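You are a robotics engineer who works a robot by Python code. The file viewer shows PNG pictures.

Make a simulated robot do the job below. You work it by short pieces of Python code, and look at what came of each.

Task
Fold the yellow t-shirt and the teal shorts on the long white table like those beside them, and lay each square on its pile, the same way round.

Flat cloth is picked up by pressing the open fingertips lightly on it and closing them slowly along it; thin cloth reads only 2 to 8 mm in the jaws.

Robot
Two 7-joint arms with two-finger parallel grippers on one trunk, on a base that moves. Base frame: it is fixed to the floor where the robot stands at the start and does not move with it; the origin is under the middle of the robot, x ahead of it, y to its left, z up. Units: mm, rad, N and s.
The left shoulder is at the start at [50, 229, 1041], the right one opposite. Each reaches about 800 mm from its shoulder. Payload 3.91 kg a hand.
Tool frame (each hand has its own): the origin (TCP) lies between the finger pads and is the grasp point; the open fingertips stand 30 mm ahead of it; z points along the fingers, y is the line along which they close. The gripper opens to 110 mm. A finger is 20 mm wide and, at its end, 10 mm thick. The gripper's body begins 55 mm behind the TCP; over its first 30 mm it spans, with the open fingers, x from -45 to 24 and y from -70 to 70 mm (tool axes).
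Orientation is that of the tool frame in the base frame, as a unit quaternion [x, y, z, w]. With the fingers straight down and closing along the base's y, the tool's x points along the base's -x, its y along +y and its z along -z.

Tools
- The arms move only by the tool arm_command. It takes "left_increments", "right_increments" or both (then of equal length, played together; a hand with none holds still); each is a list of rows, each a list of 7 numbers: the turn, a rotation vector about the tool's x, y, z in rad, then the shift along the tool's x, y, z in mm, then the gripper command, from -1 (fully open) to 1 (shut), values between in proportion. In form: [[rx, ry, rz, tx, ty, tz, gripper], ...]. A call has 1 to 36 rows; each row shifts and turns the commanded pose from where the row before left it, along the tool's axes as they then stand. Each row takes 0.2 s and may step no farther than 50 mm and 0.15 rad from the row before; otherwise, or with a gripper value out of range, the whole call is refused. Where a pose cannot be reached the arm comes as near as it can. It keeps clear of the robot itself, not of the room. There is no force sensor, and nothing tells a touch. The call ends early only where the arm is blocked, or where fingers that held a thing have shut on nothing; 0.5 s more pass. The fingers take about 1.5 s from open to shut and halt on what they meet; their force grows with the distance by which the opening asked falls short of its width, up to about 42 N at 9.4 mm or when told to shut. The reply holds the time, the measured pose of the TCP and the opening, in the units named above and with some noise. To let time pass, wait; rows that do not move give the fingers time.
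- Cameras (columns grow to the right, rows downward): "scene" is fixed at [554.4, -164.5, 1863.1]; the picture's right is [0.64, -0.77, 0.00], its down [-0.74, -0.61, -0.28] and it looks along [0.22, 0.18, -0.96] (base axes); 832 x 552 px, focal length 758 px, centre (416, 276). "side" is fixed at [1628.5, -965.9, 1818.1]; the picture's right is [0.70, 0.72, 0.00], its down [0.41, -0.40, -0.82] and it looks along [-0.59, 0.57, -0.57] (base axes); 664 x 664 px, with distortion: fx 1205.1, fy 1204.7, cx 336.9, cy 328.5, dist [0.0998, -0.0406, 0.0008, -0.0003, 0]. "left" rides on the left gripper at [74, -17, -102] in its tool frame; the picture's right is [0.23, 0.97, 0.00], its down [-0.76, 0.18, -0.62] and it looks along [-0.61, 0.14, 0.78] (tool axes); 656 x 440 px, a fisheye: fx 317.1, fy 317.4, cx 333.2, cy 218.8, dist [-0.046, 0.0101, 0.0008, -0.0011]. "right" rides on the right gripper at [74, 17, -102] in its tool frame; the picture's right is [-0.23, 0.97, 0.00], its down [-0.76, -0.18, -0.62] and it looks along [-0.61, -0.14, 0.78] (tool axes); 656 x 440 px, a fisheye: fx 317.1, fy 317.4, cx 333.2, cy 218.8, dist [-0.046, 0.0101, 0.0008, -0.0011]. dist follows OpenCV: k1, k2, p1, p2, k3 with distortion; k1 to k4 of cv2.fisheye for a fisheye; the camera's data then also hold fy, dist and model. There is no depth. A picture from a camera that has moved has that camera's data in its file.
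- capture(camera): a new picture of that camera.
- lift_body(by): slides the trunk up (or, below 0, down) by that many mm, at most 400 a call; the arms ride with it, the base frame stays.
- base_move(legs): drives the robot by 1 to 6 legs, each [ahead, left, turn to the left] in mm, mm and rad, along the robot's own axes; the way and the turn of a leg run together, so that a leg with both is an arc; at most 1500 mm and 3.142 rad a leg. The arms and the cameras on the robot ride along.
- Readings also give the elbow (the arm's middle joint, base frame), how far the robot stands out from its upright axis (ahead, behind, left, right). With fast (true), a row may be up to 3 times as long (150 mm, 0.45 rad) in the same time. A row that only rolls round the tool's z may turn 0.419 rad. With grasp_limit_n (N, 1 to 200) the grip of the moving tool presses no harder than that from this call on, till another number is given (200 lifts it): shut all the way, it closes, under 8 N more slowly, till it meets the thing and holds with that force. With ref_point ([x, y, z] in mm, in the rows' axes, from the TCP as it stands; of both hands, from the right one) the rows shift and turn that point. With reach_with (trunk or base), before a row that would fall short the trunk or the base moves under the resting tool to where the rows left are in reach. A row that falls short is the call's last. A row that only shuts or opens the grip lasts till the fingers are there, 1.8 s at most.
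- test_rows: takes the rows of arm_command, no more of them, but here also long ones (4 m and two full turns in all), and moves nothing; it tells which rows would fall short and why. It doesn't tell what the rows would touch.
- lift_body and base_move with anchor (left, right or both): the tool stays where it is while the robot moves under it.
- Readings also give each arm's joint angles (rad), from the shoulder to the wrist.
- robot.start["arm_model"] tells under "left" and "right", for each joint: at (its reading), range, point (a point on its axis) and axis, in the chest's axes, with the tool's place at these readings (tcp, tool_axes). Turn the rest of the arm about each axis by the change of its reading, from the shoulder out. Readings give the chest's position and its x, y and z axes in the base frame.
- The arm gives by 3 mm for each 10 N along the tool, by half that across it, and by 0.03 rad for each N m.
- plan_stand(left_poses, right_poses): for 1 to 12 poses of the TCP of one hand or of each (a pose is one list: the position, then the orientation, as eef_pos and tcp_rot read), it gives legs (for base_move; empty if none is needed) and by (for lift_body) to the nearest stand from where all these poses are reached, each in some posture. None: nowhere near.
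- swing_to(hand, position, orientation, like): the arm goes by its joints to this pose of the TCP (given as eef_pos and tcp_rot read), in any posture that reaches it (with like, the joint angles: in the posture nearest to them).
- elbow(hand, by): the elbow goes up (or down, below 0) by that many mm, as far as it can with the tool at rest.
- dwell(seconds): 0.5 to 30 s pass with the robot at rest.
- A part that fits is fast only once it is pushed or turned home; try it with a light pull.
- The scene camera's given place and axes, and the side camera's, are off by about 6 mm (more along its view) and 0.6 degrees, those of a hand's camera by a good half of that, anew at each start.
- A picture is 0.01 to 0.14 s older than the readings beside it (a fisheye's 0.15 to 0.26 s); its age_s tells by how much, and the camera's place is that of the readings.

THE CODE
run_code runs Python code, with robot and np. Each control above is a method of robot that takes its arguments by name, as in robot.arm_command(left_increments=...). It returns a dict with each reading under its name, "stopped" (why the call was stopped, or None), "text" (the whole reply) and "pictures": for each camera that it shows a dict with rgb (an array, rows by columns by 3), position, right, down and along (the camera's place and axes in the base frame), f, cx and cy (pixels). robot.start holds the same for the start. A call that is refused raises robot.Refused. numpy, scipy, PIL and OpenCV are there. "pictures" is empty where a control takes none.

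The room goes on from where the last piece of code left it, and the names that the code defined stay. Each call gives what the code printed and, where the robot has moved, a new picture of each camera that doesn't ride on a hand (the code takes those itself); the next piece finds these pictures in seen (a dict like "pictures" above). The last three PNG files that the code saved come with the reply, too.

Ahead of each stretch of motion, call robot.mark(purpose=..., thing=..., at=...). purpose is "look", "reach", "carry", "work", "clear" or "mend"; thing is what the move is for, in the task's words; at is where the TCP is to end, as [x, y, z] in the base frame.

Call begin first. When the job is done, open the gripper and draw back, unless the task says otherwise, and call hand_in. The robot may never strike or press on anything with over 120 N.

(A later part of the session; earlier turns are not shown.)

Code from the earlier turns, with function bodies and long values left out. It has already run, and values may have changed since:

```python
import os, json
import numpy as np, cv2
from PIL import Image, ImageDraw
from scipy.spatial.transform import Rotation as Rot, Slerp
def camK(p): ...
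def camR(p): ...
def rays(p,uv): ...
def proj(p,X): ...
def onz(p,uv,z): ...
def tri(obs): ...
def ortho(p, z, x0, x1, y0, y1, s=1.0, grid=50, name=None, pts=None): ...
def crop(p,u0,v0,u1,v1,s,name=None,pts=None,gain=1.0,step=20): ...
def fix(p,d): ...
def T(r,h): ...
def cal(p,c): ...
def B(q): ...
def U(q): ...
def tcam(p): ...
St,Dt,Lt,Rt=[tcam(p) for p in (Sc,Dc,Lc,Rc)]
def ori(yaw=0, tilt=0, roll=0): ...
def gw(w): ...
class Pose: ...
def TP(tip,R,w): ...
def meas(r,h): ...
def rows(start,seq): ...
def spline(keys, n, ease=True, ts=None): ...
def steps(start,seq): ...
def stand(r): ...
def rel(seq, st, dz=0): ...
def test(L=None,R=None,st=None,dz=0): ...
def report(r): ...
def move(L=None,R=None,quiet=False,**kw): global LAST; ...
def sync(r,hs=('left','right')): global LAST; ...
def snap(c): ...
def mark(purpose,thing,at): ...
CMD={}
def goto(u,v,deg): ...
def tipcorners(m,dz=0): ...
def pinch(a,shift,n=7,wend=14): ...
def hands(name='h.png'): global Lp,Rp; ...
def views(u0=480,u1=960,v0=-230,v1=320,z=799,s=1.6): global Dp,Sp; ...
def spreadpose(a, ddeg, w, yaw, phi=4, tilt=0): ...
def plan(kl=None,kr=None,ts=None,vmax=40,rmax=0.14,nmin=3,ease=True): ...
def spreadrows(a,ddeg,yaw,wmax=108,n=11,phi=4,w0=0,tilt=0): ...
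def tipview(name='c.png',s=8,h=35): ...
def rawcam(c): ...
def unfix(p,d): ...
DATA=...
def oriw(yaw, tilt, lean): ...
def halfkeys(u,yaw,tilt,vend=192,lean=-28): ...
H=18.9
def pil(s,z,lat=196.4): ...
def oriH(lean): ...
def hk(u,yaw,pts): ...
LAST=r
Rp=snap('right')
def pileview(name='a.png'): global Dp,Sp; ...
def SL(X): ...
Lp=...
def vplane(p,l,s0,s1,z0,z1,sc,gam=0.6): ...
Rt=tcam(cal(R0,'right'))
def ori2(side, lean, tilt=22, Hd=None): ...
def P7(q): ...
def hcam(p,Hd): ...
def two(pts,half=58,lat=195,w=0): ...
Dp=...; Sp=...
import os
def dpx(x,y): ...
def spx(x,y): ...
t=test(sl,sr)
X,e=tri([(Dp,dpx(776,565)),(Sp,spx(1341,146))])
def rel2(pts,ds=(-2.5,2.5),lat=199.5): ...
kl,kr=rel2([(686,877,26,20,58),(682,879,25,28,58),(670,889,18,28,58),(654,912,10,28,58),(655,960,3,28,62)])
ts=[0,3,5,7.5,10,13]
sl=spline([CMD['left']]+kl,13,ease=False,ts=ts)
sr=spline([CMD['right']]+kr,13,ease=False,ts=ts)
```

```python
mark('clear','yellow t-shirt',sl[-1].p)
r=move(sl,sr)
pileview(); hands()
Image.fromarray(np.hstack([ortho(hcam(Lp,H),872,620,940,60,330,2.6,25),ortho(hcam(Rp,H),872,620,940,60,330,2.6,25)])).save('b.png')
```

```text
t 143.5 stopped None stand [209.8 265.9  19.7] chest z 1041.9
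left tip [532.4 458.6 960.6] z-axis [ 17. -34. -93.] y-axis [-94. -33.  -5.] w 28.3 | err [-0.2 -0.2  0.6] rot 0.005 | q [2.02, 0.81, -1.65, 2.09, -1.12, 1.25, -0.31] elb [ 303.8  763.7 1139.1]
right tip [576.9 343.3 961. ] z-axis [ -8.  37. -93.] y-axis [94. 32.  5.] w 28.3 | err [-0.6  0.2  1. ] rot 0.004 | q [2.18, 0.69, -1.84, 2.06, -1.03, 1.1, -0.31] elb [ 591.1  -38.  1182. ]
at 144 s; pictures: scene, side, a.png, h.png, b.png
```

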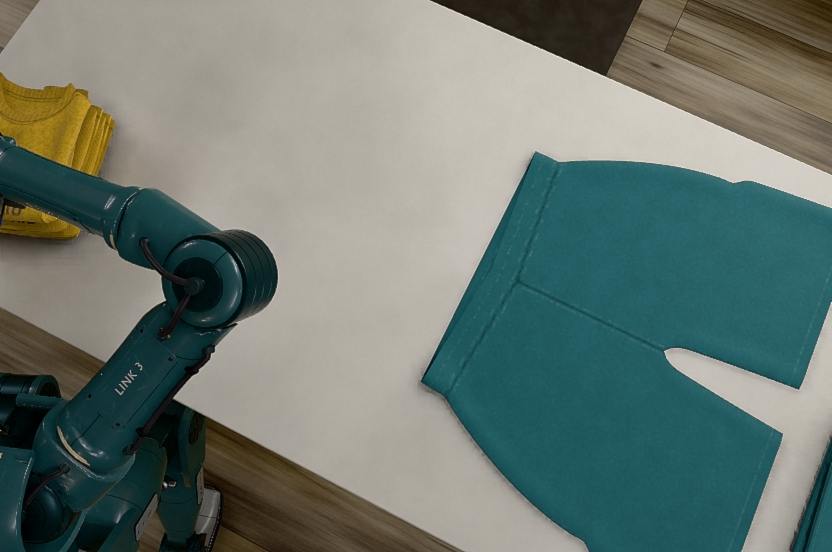

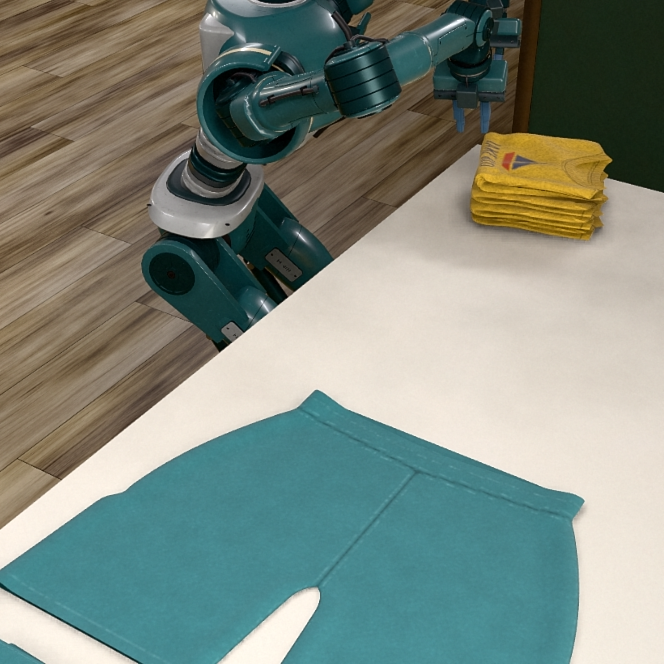

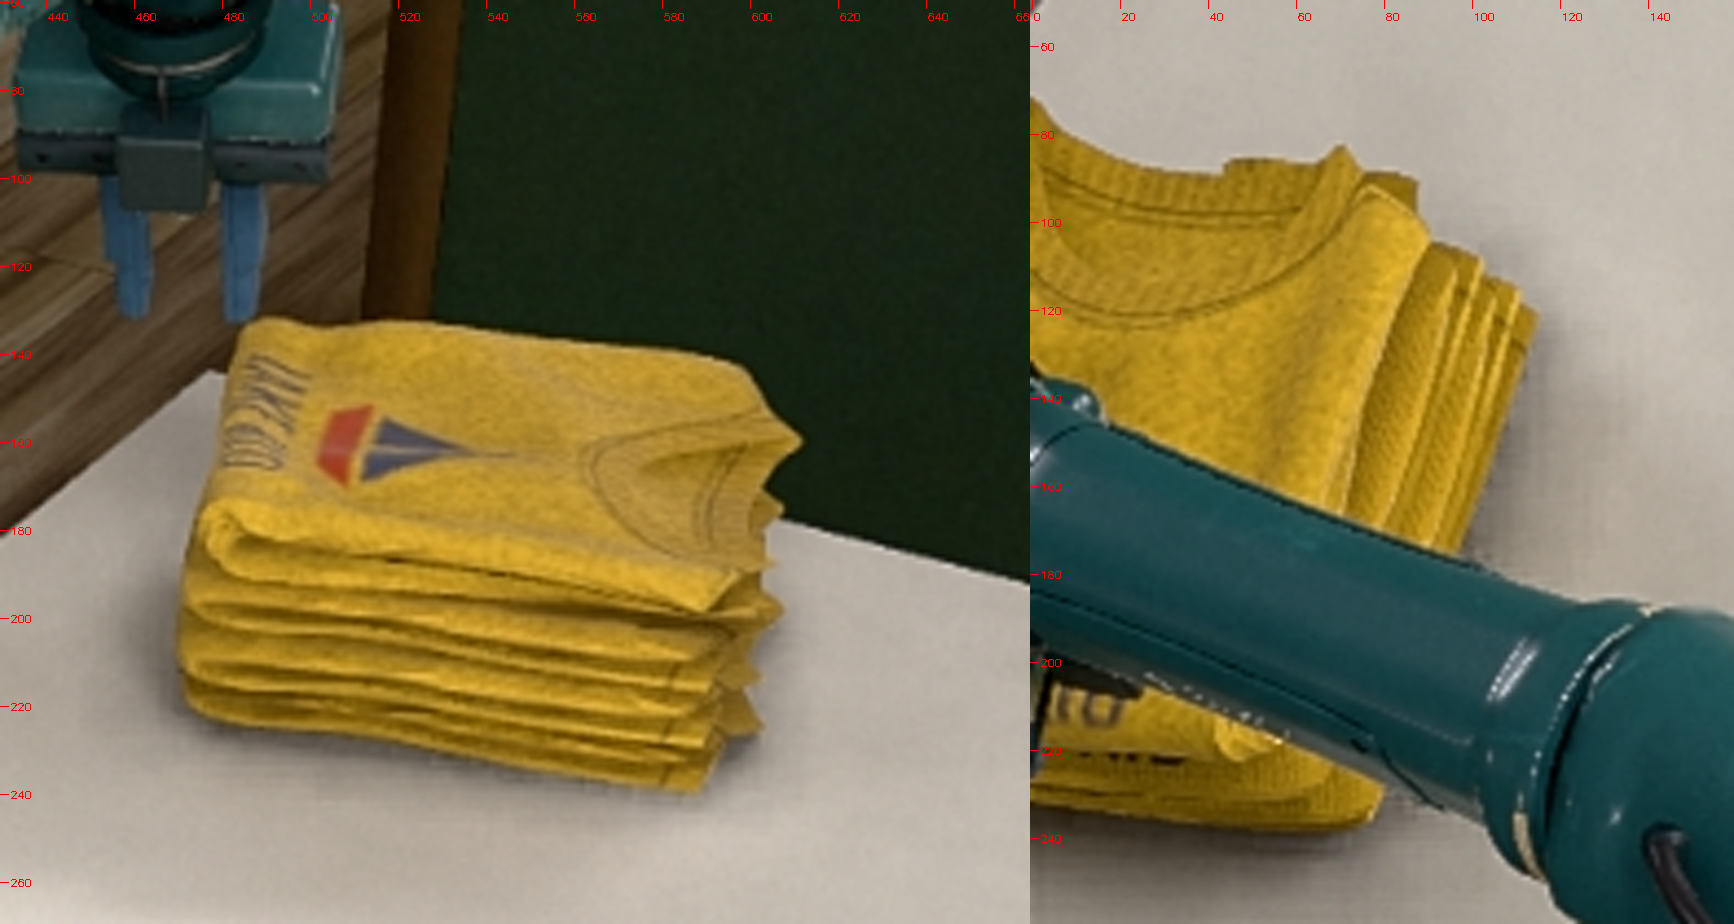

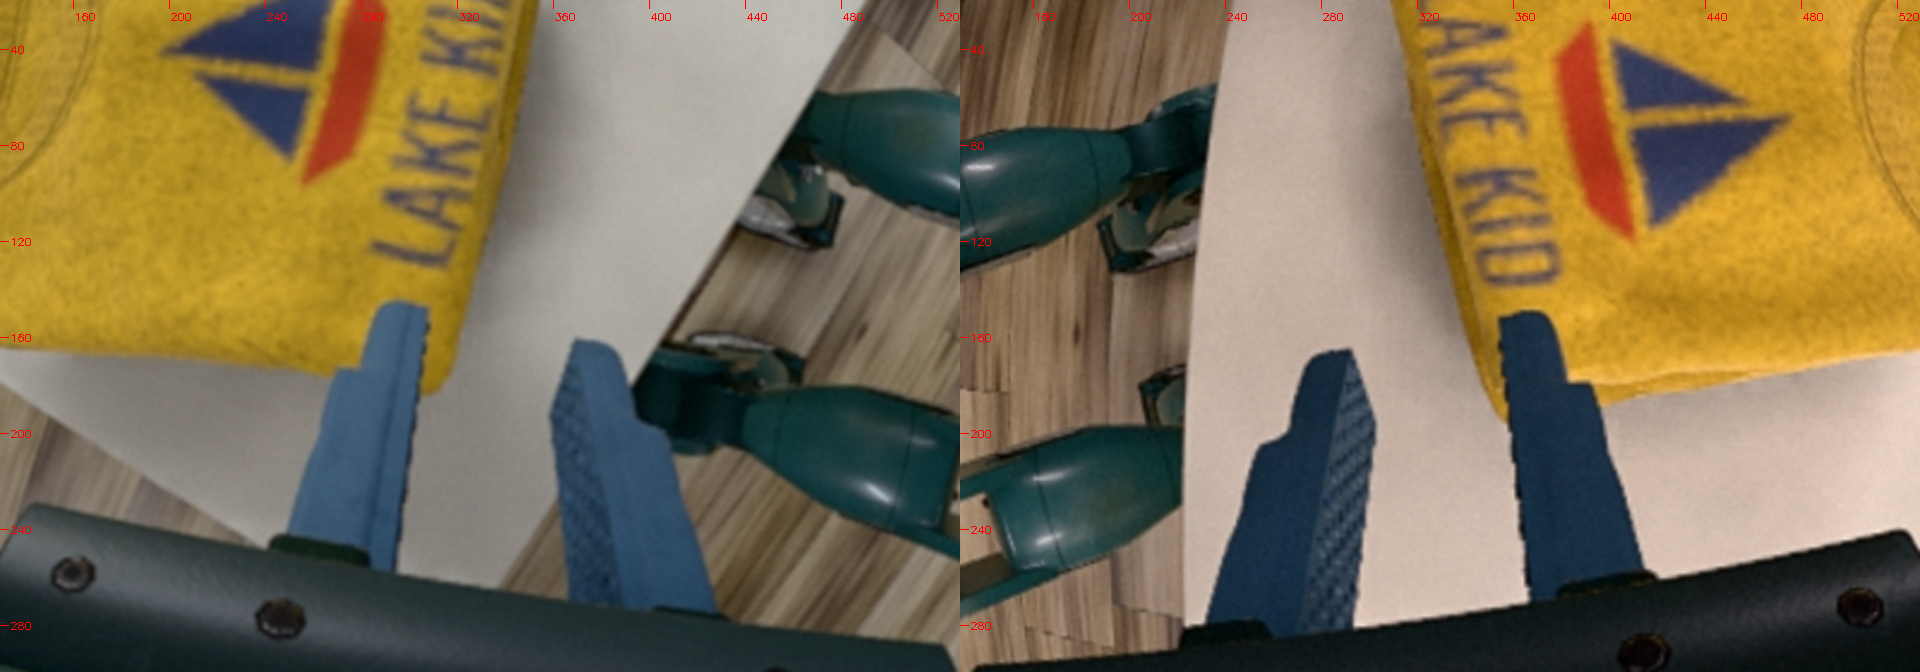

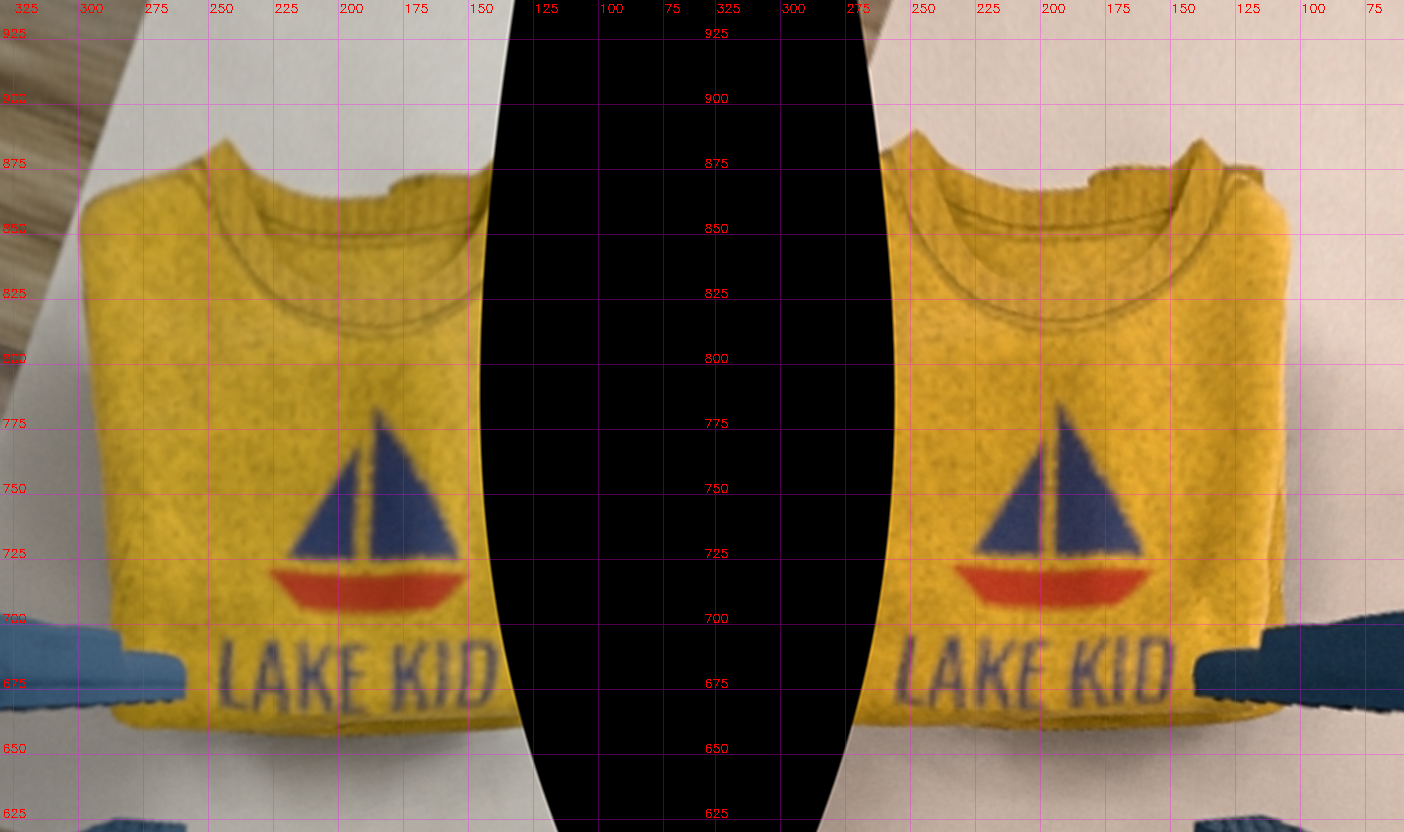

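```python
Sp=snap('scene'); Dp=snap('side')
ortho(Sp,799,440,1230,-860,-170,1.5,50,'a.png'); ortho(Dp,799,440,1230,-860,-170,1.5,50,'b.png')
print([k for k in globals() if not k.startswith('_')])
print(os.listdir('.'))
```

```text
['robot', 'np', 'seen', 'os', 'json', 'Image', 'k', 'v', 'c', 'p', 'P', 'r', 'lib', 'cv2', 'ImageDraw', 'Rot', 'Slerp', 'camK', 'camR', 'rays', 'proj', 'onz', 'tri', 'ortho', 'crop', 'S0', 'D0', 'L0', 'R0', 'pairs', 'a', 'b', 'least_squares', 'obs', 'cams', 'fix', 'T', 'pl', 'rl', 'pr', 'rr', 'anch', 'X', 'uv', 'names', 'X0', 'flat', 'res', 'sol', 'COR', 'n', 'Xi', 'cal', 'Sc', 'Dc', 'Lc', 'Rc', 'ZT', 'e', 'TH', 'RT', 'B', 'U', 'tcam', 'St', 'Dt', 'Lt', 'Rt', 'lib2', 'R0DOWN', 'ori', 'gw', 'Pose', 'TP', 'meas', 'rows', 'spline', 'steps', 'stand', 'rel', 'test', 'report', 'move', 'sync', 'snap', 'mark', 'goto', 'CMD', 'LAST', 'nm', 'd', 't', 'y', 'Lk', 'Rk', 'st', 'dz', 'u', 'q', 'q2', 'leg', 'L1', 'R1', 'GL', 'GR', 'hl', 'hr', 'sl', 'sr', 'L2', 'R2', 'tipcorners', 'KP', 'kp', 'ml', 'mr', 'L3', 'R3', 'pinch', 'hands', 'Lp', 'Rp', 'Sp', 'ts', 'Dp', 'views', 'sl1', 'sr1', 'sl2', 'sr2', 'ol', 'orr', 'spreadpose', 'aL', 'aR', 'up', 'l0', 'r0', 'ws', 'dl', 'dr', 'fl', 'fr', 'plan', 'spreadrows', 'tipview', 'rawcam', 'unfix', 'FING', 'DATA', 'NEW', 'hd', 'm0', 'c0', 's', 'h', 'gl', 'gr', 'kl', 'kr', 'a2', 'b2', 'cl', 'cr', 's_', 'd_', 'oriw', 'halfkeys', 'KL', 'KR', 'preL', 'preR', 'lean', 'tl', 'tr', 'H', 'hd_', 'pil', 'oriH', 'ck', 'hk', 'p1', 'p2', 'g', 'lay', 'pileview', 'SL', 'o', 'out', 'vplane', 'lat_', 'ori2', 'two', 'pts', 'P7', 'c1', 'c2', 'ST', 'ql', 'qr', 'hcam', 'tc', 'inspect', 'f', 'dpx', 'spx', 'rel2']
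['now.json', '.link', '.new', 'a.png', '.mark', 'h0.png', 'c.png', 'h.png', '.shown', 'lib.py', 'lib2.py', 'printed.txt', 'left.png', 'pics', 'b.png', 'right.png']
at 144 s; pictures: a.png, b.png
```

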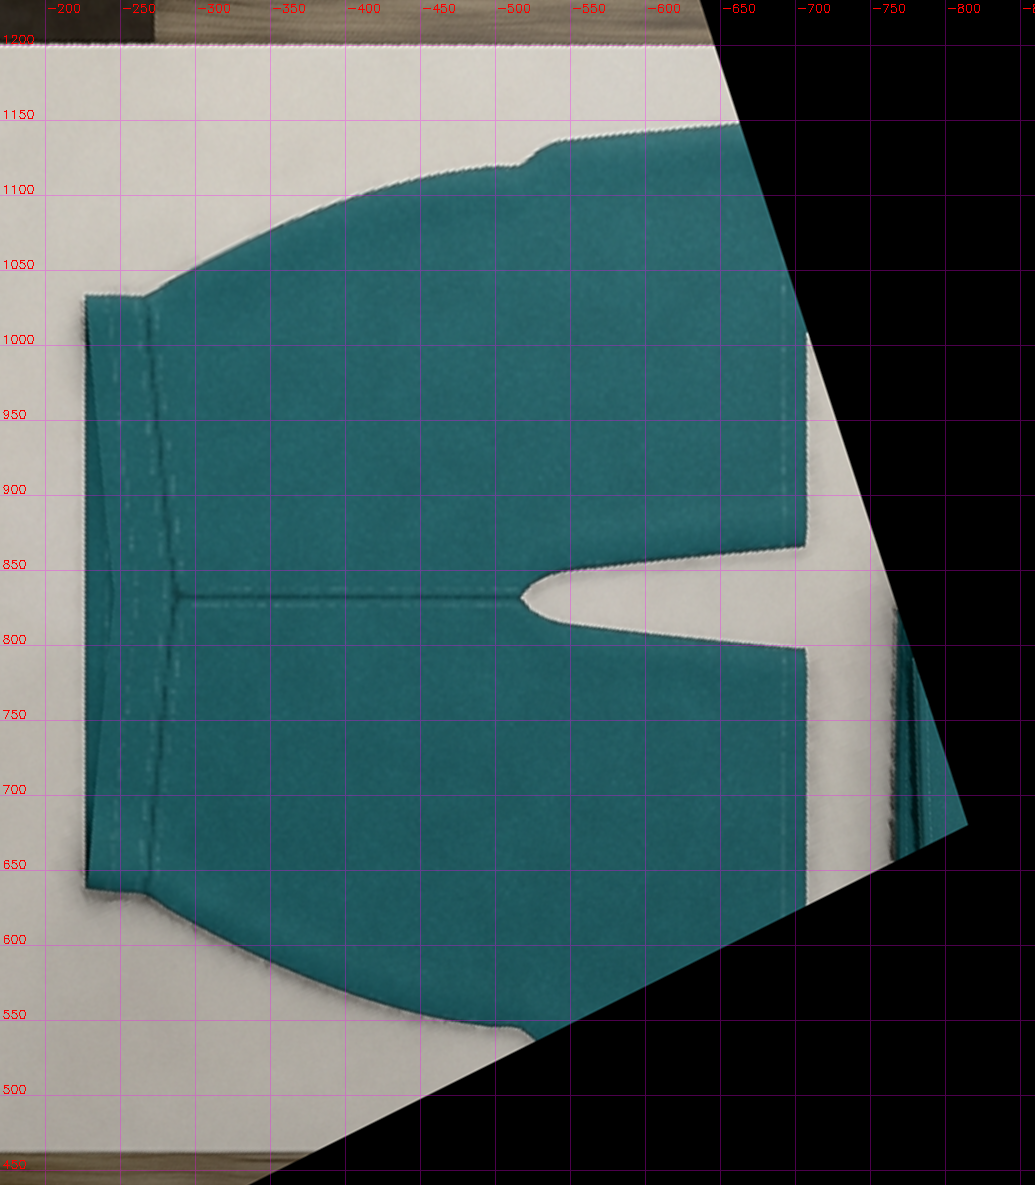

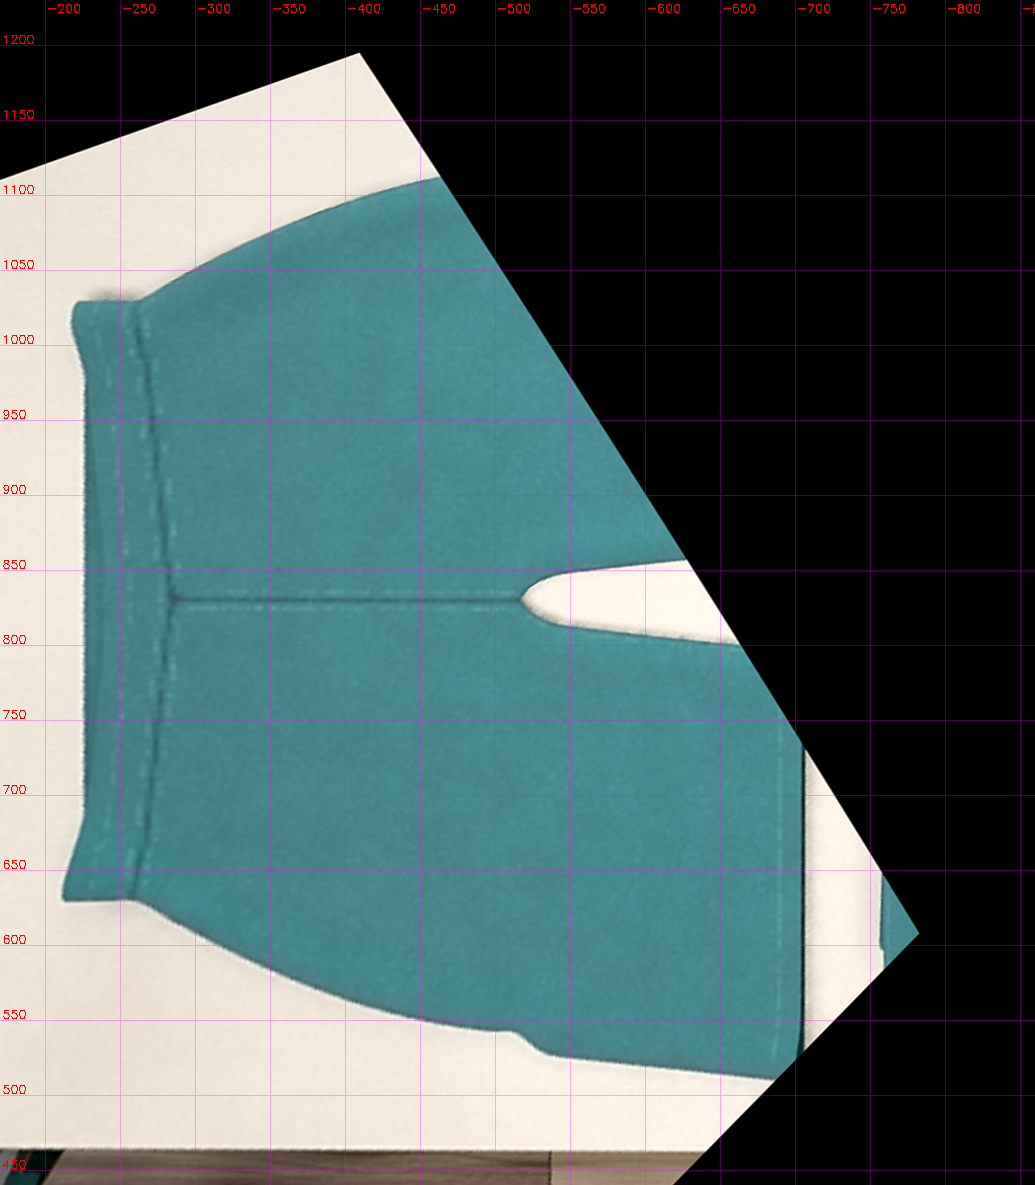

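```python
am=robot.start['arm_model']
print(json.dumps(am['right'])[:2500])
print({k:v for k,v in LAST.items() if k not in('pictures','text')})
print(LAST['text'])
```

```text
{"at": [2.32251, 0.65956, -1.6626, 1.93243, -0.87563, 1.70239, -1.84272], "range": [[-1.15192, 2.96706], [-0.40143, 2.56563], [-2.56563, 2.56563], [0.03491, 2.51327], [-2.86234, 2.86234], [-2.00713, 2.00713], [-3.00197, 3.00197]], "point": [[50.0, -164.6, 0.0], [50.0, -229.0, 0.0], [103.7, -286.0, 50.2], [239.1, -403.2, 174.3], [279.6, -317.6, 199.9], [334.9, -123.3, 227.7], [334.5, -122.9, 172.7]], "axis": [[0.0, -1.0, 0.0], [0.6829, 0.0, -0.7305], [0.5773, -0.6128, 0.5397], [-0.639, 0.0724, 0.7658], [0.2712, 0.9528, 0.1362], [-0.9621, 0.2727, 0.0079], [-0.0062, 0.0071, -1.0]], "slides": [false, false, false, false, false, false, false], "tcp": [333.7, -121.9, 37.7], "tool_axes": [[-1.0, 0.0042, 0.0062], [0.0043, 1.0, 0.0071], [-0.0062, 0.0071, -1.0]]}
{'stopped': None, 'time_s': 143.5, 'left_eef_pos': [405.4, 577.4, 988.4], 'left_tcp_rot': [0.858, -0.477, 0.179, 0.068], 'left_width': 28.3, 'left_joint angles': [2.018, 0.808, -1.651, 2.093, -1.117, 1.25, -0.314], 'left_elbow': [120.0, 813.1, 1139.1], 'right_eef_pos': [487.3, 456.6, 988.8], 'right_tcp_rot': [0.47, 0.862, 0.113, -0.155], 'right_width': 28.3, 'right_joint angles': [2.183, 0.691, -1.84, 2.056, -1.031, 1.101, -0.307], 'right_elbow': [584.0, 99.0, 1182.0], "left joints allow a turn about the tool's z of": [2.793, -3.84], "right joints allow a turn about the tool's z of": [4.014, -2.793], 'trunk travel left (down, up)': [-262.0, 241.0], 'robot x, y, heading': [143.0, 307.0, 0.576], 'stands out': [420.0, 300.0, 500.0, 480.0], 'chest position': [143.5, 304.2, 1041.9], 'chest axes': [[0.8397, 0.5431, 0.0], [-0.5431, 0.8397, 0.0002], [0.0001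, -0.0001, 1.0]]}
time_s: 143.5
left_eef_pos: [405.4, 577.4, 988.4]
left_tcp_rot: [0.858, -0.477, 0.179, 0.068]
left_width: 28.3
left_joint angles: [2.018, 0.808, -1.651, 2.093, -1.117, 1.25, -0.314]
left_elbow: [120.0, 813.1, 1139.1]
right_eef_pos: [487.3, 456.6, 988.8]
right_tcp_rot: [0.47, 0.862, 0.113, -0.155]
right_width: 28.3
right_joint angles: [2.183, 0.691, -1.84, 2.056, -1.031, 1.101, -0.307]
right_elbow: [584.0, 99.0, 1182.0]
left joints allow a turn about the tool's z of: [2.793, -3.84]
right joints allow a turn about the tool's z of: [4.014, -2.793]
trunk travel left (down, up): [-262.0, 241.0]
robot x, y, heading: [143.0, 307.0, 0.576]
stands out: [420.0, 300.0, 500.0, 480.0]
chest position: [143.5, 304.2, 1041.9]
chest axes: [[0.8397, 0.5431, 0.0], [-0.5431, 0.8397, 0.0002], [0.0001, -0.0001, 1.0]]
at 144 s; pictures: none, as the robot has not moved
```

```python
Image.fromarray(cv2.resize(Rt['rgb'],None,fx=2.5,fy=2.5,interpolation=cv2.INTER_CUBIC)).save('a.png')
ortho(Rt,835,450,1000,-1150,-600,1.6,50,'b.png')
print(Rt['position'])
```

```text
[ 227.  -158.3 1182.1]
at 144 s; pictures: a.png, b.png
```

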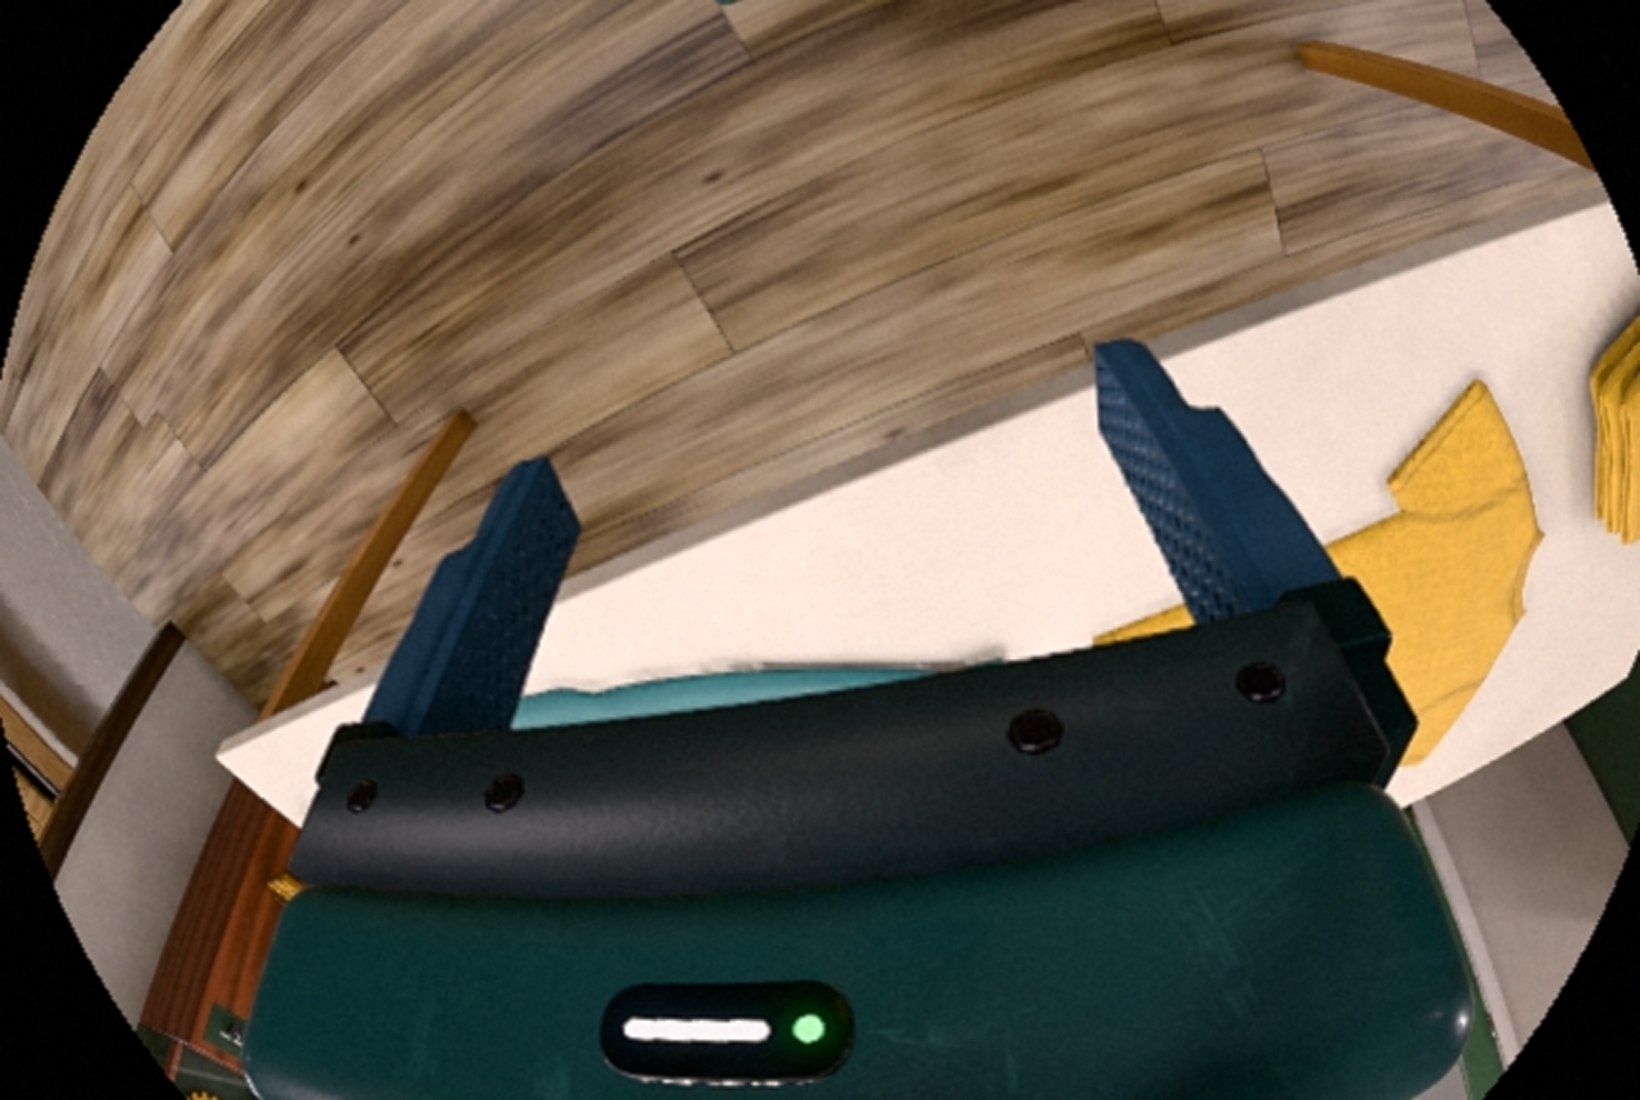

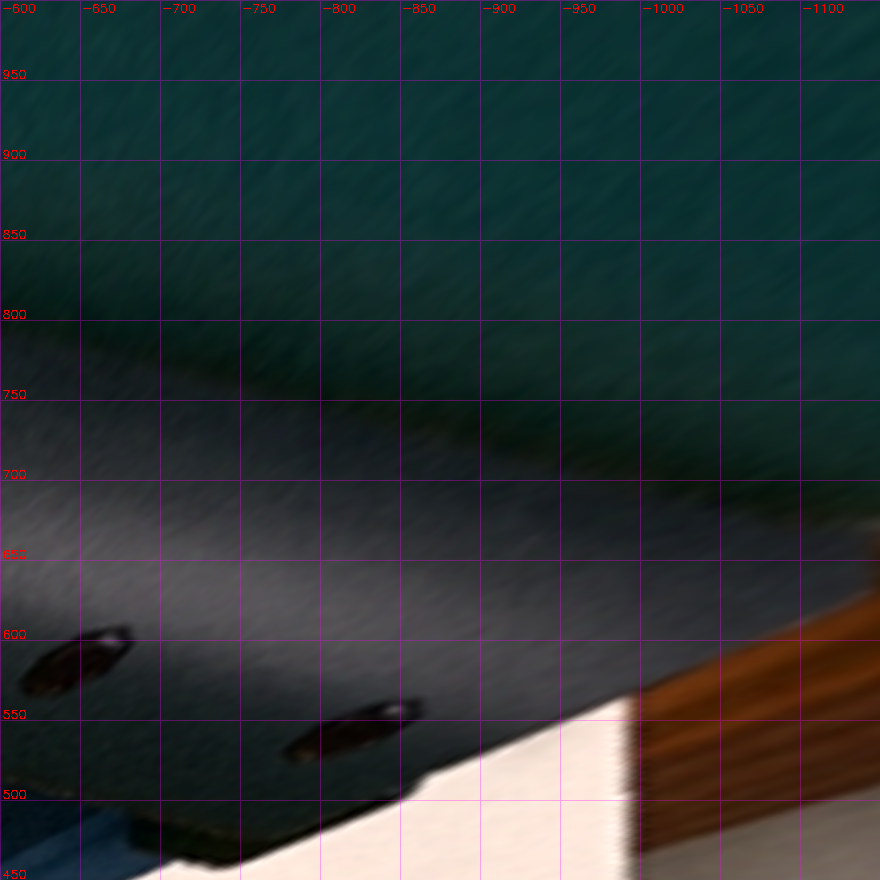

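```python
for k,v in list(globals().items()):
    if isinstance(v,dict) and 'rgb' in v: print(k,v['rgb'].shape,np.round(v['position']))
print(type(DATA),len(DATA))
ims=[Image.open(f).convert('RGB') for f in ['right.png','h0.png','c.png']]
W=1000
ims=[i.resize((W,int(i.size[1]*W/i.size[0]))) for i in ims]
Image.fromarray(np.vstack([np.array(i) for i in ims])).save('a.png')
```

```text
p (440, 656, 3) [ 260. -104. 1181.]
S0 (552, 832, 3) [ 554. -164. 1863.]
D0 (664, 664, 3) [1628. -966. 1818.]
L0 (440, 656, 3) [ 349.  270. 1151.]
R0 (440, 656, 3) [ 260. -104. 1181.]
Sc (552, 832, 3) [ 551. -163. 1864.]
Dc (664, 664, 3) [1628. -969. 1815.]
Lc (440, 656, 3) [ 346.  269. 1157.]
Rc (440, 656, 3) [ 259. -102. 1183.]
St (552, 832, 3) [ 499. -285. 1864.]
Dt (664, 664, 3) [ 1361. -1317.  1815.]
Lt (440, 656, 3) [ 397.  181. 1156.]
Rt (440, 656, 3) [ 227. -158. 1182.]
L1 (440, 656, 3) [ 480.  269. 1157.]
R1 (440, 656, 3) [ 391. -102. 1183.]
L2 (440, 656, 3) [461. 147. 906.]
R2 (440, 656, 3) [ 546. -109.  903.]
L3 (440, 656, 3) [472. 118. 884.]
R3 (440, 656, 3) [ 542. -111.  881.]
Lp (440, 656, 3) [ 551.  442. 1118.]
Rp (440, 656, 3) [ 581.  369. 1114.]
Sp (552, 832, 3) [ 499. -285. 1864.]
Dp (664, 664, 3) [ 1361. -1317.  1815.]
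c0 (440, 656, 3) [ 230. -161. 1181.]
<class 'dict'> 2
at 144 s; pictures: a.png
```

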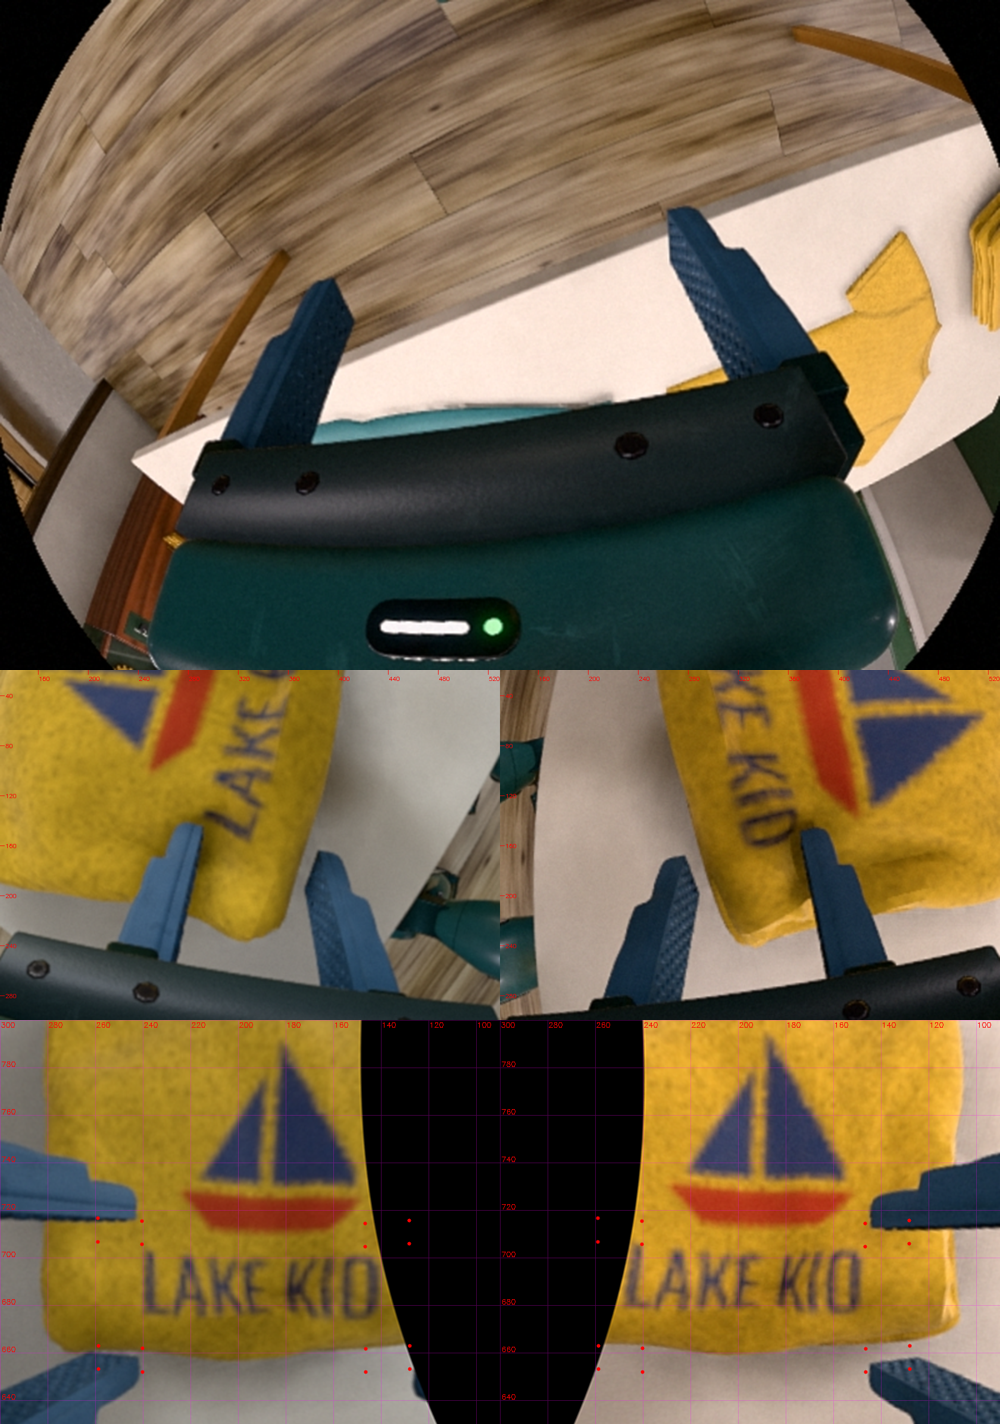

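```python
def axisview(p,st,name,s=2.0):
    # picture on the upright plane through the robot's axis, square to the camera's view
    c=np.array([st[0],st[1],0]); d=c-p['position']; d[2]=0; d/=np.linalg.norm(d); e=np.array([d[1],-d[0],0])
    xs=np.arange(-300,300,1/s); zs=np.arange(1150,450,-1/s); X,Z=np.meshgrid(xs,zs)
    P3=c+X.reshape(-1,1)*e+Z.reshape(-1,1)*np.array([0,0,1.])
    uv=proj(p,P3).astype(np.float32).reshape(X.shape+(2,))
    im=cv2.remap(np.ascontiguousarray(p['rgb']),uv[...,0].copy(),uv[...,1].copy(),cv2.INTER_CUBIC)
    for z in range(500,1150,50):
        r_=int((1150-z)*s); cv2.line(im,(0,r_),(im.shape[1],r_),(255,0,255),1); cv2.putText(im,str(z),(2,r_-2),0,0.4,(255,0,0),1)
    for x in range(-250,300,50):
        c_=int((x+300)*s); cv2.line(im,(c_,0),(c_,im.shape[0]),(255,0,255),1); cv2.putText(im,str(x),(c_+1,12),0,0.4,(255,0,0),1)
    print('right of picture is',e); return im
Image.fromarray(np.hstack([axisview(Dp,stand(LAST),None,1.6),axisview(Dt,(0,0,0),None,1.6)])).save('a.png')
```

```text
right of picture is [0.8 0.6 0. ]
right of picture is [0.7 0.7 0. ]
at 144 s; pictures: a.png
```

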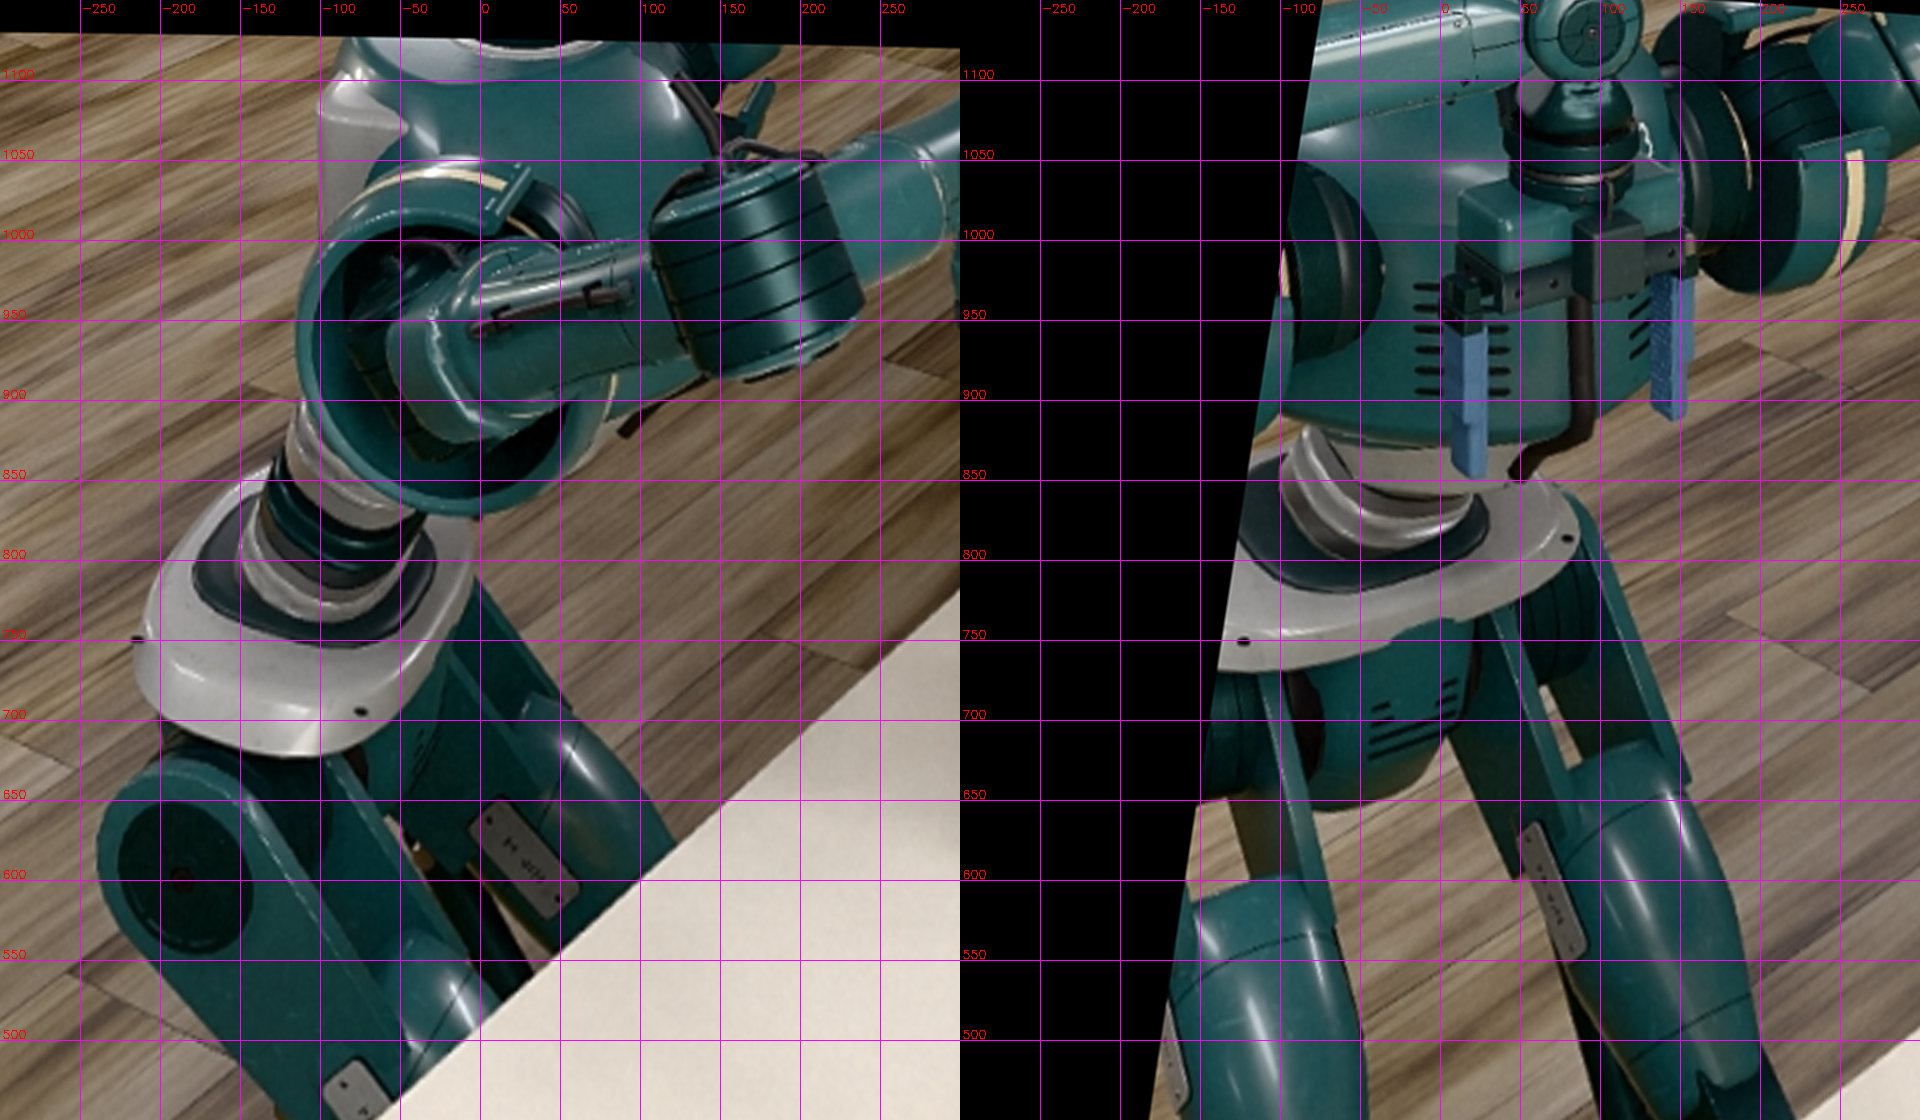

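```python
def robcam(p,st):
    Rz=Rot.from_euler('z',-st[2],degrees=True); q=dict(p)
    q['position']=Rz.apply(p['position']-np.array([st[0],st[1],0]))
    for k in ['right','down','along']: q[k]=Rz.apply(p[k])
    return q
def axpx(p,st,x,y,s=1.6):
    c=np.array([st[0],st[1],0]); d=c-p['position']; d[2]=0; d/=np.linalg.norm(d); e=np.array([d[1],-d[0],0])
    return proj(p,c+(x/s-300)*e+np.array([0,0,1150-y/s]))[0]
st1=stand(LAST); st0=np.array([0,0,-13.3])
A1=robcam(Dp,st1); A0=robcam(Dt,st0)
for n,a,b in [('dot FR',(361,712),(283,641)),('cable end',(622,433),(555,475)),('plateL',(489,820),(569,832)),('plateL low',(559,899),(611,948)),('thighR cap',(420,935),(322,880)),('thighL cap',(540,695),(690,742))]:
    print(n,tri([(A1,axpx(Dp,st1,*a)),(A0,axpx(Dt,st0,*b))]))
Sp=snap('scene')
Image.fromarray(np.hstack([ortho(robcam(Lp,st1),z,-300,450,-300,300,1.2,50) for z in (400,)]+[ortho(robcam(Rp,st1),z,-300,450,-300,300,1.2,50) for z in (400,)])).save('b.png')
Image.fromarray(np.hstack([Lp['rgb'],Rp['rgb']])).save('a.png')
```

```text
dot FR (array([ -39. , -118.3,  763.7]), [np.float64(0.6), np.float64(0.6)])
cable end (array([ 91.7,  -2.5, 893.2]), [np.float64(0.4), np.float64(0.4)])
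plateL (array([-16.8,  76. , 593.6]), [np.float64(2.6), np.float64(2.6)])
plateL low (array([ 30.1,  77.8, 547.3]), [np.float64(0.7), np.float64(0.7)])
thighR cap (array([  -5.3, -108.9,  632. ]), [np.float64(0.6), np.float64(0.6)])
thighL cap (array([ -6.3, 163. , 629.9]), [np.float64(2.9), np.float64(2.9)])
at 144 s; pictures: b.png, a.png
```

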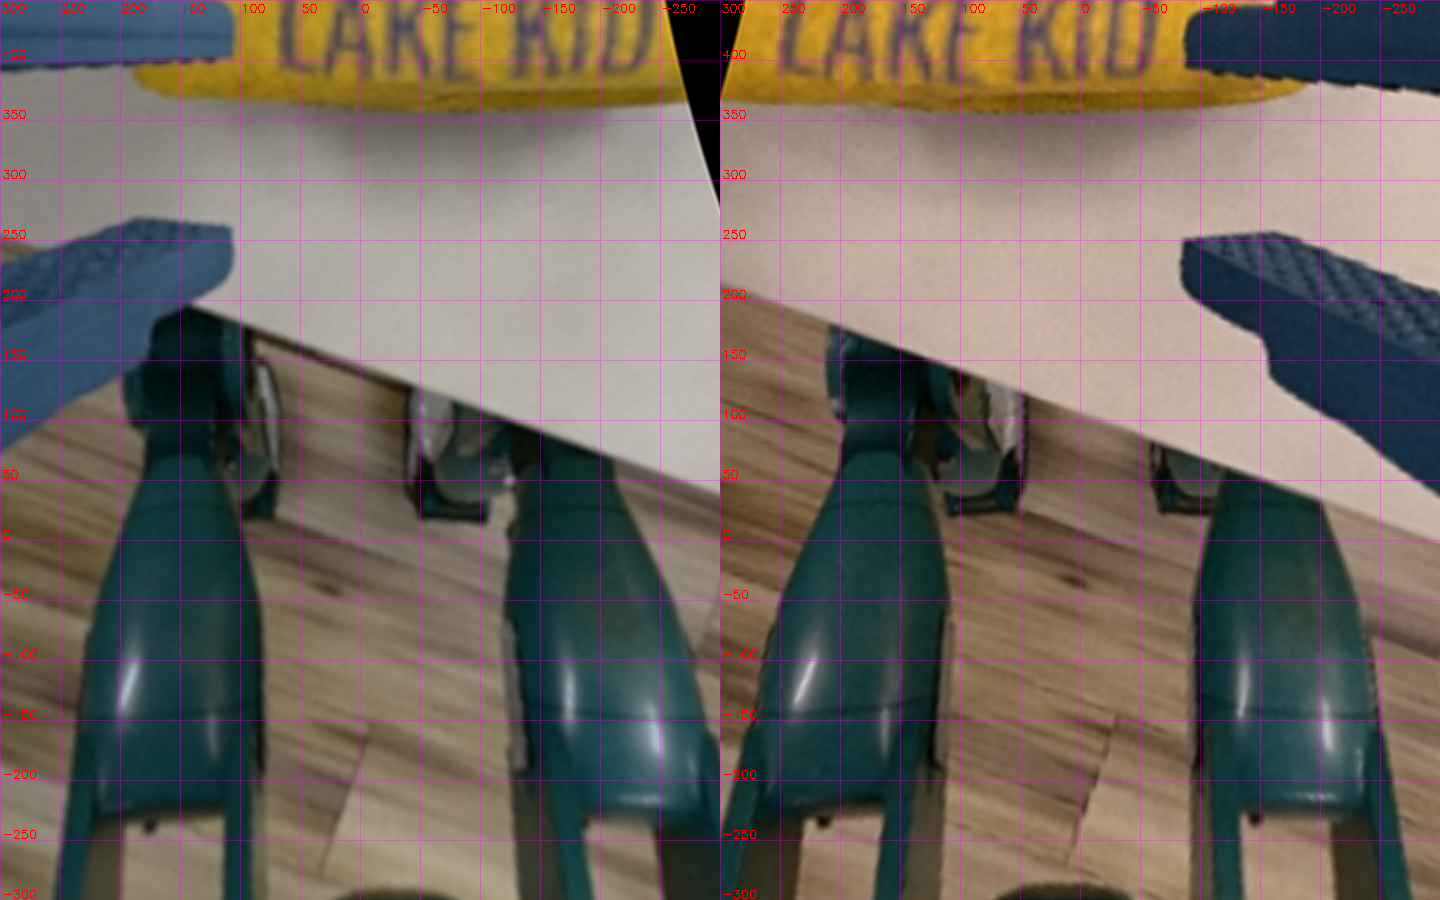

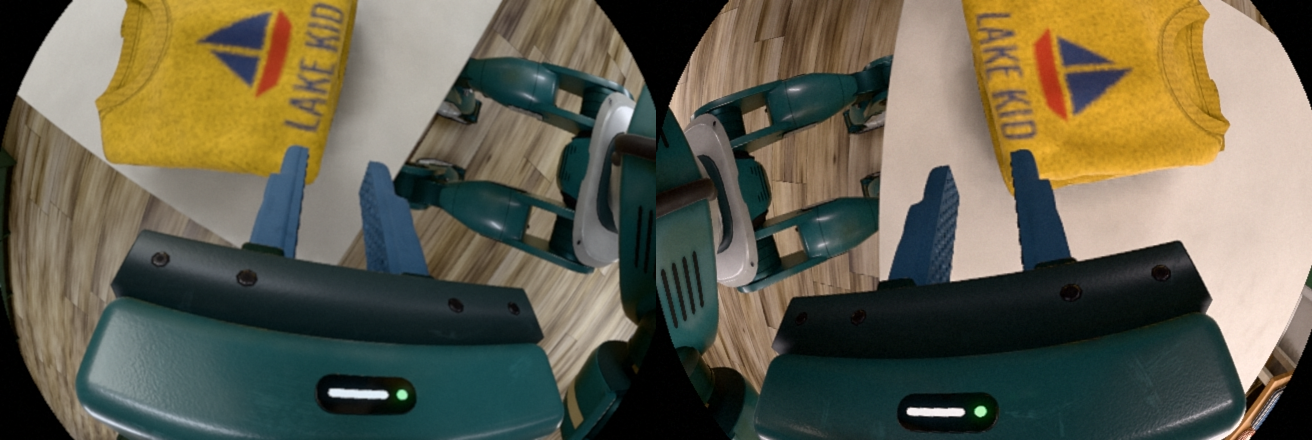

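```python
def oriS(side,Hd,tilt,lean=0):  # closing along heading Hd, cameras inward
    return ori2(side,lean,tilt,Hd)
def lowtip(c,R,w):
    # pose whose fingertips' lowest corners have their middle at c
    x=R.apply([1,0,0]); s=-1 if x[2]>0 else 1
    k=min(1,abs(x[2])/0.15)
    return TP(np.array(c,float)-s*k*10*x,R,w)
# own arm model, to judge postures
def fk(h,q):
    m=am[h]; R=Rot.identity(); t=np.zeros(3); pts=[]
    for i in range(7):
        a=R.apply(m['axis'][i]); p=R.apply(m['point'][i])+t; pts.append(p)
        Ri=Rot.from_rotvec(a*(q[i]-m['at'][i])); t=Ri.apply(t-p)+p; R=Ri*R
    return R.apply(m['tcp'])+t, R*Rot.from_matrix(np.array(m['tool_axes']).T), pts
def tochest(q,st,cz=1041.5):
    Rz=Rot.from_euler('z',-st[2],degrees=True); return Rz.apply(q.p-[st[0],st[1],cz]),Rz*q.R
for h in ('left','right'):
    p_,R_,_=fk(h,LAST[h+'_joint angles']); pc,Rc_=tochest(meas(LAST,h),stand(LAST)); print(p_-pc,(R_.inv()*Rc_).magnitude())
def sw(h,q,st,cz=1041.5):
    p_,R_=tochest(q,st,cz); w=p_-R_.apply([0,0,190]); s=np.array([50,229 if h=='left' else -229,0]); return round(float(np.linalg.norm(w-s)))
for st in [(400,-480,15),(400,-470,12),(410,-470,15),(390,-470,15)]:
  for Hd,tl in [(20,22),(25,25),(30,28)]:
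    gl=lowtip((1006,-256,796.5),oriS(1,Hd,tl),40); gr=lowtip((1125,-678,796.5),oriS(-1,-Hd,tl),40)
    print(st,Hd,tl,sw('left',gl,st),sw('right',gr,st))
```

```text
[ 0.5  3.2 -0.6] 0.002172015907864939
[ 1.1  3.5 -0.1] 0.00266478525443027
(400, -480, 15) 20 22 596 596
(400, -480, 15) 25 25 587 587
(400, -480, 15) 30 28 576 577
(400, -470, 12) 20 22 583 608
(400, -470, 12) 25 25 573 599
(400, -470, 12) 30 28 563 588
(410, -470, 15) 20 22 585 588
(410, -470, 15) 25 25 576 578
(410, -470, 15) 30 28 565 568
(390, -470, 15) 20 22 605 607
(390, -470, 15) 25 25 596 598
(390, -470, 15) 30 28 585 588
at 144 s; pictures: none, as the robot has not moved
```

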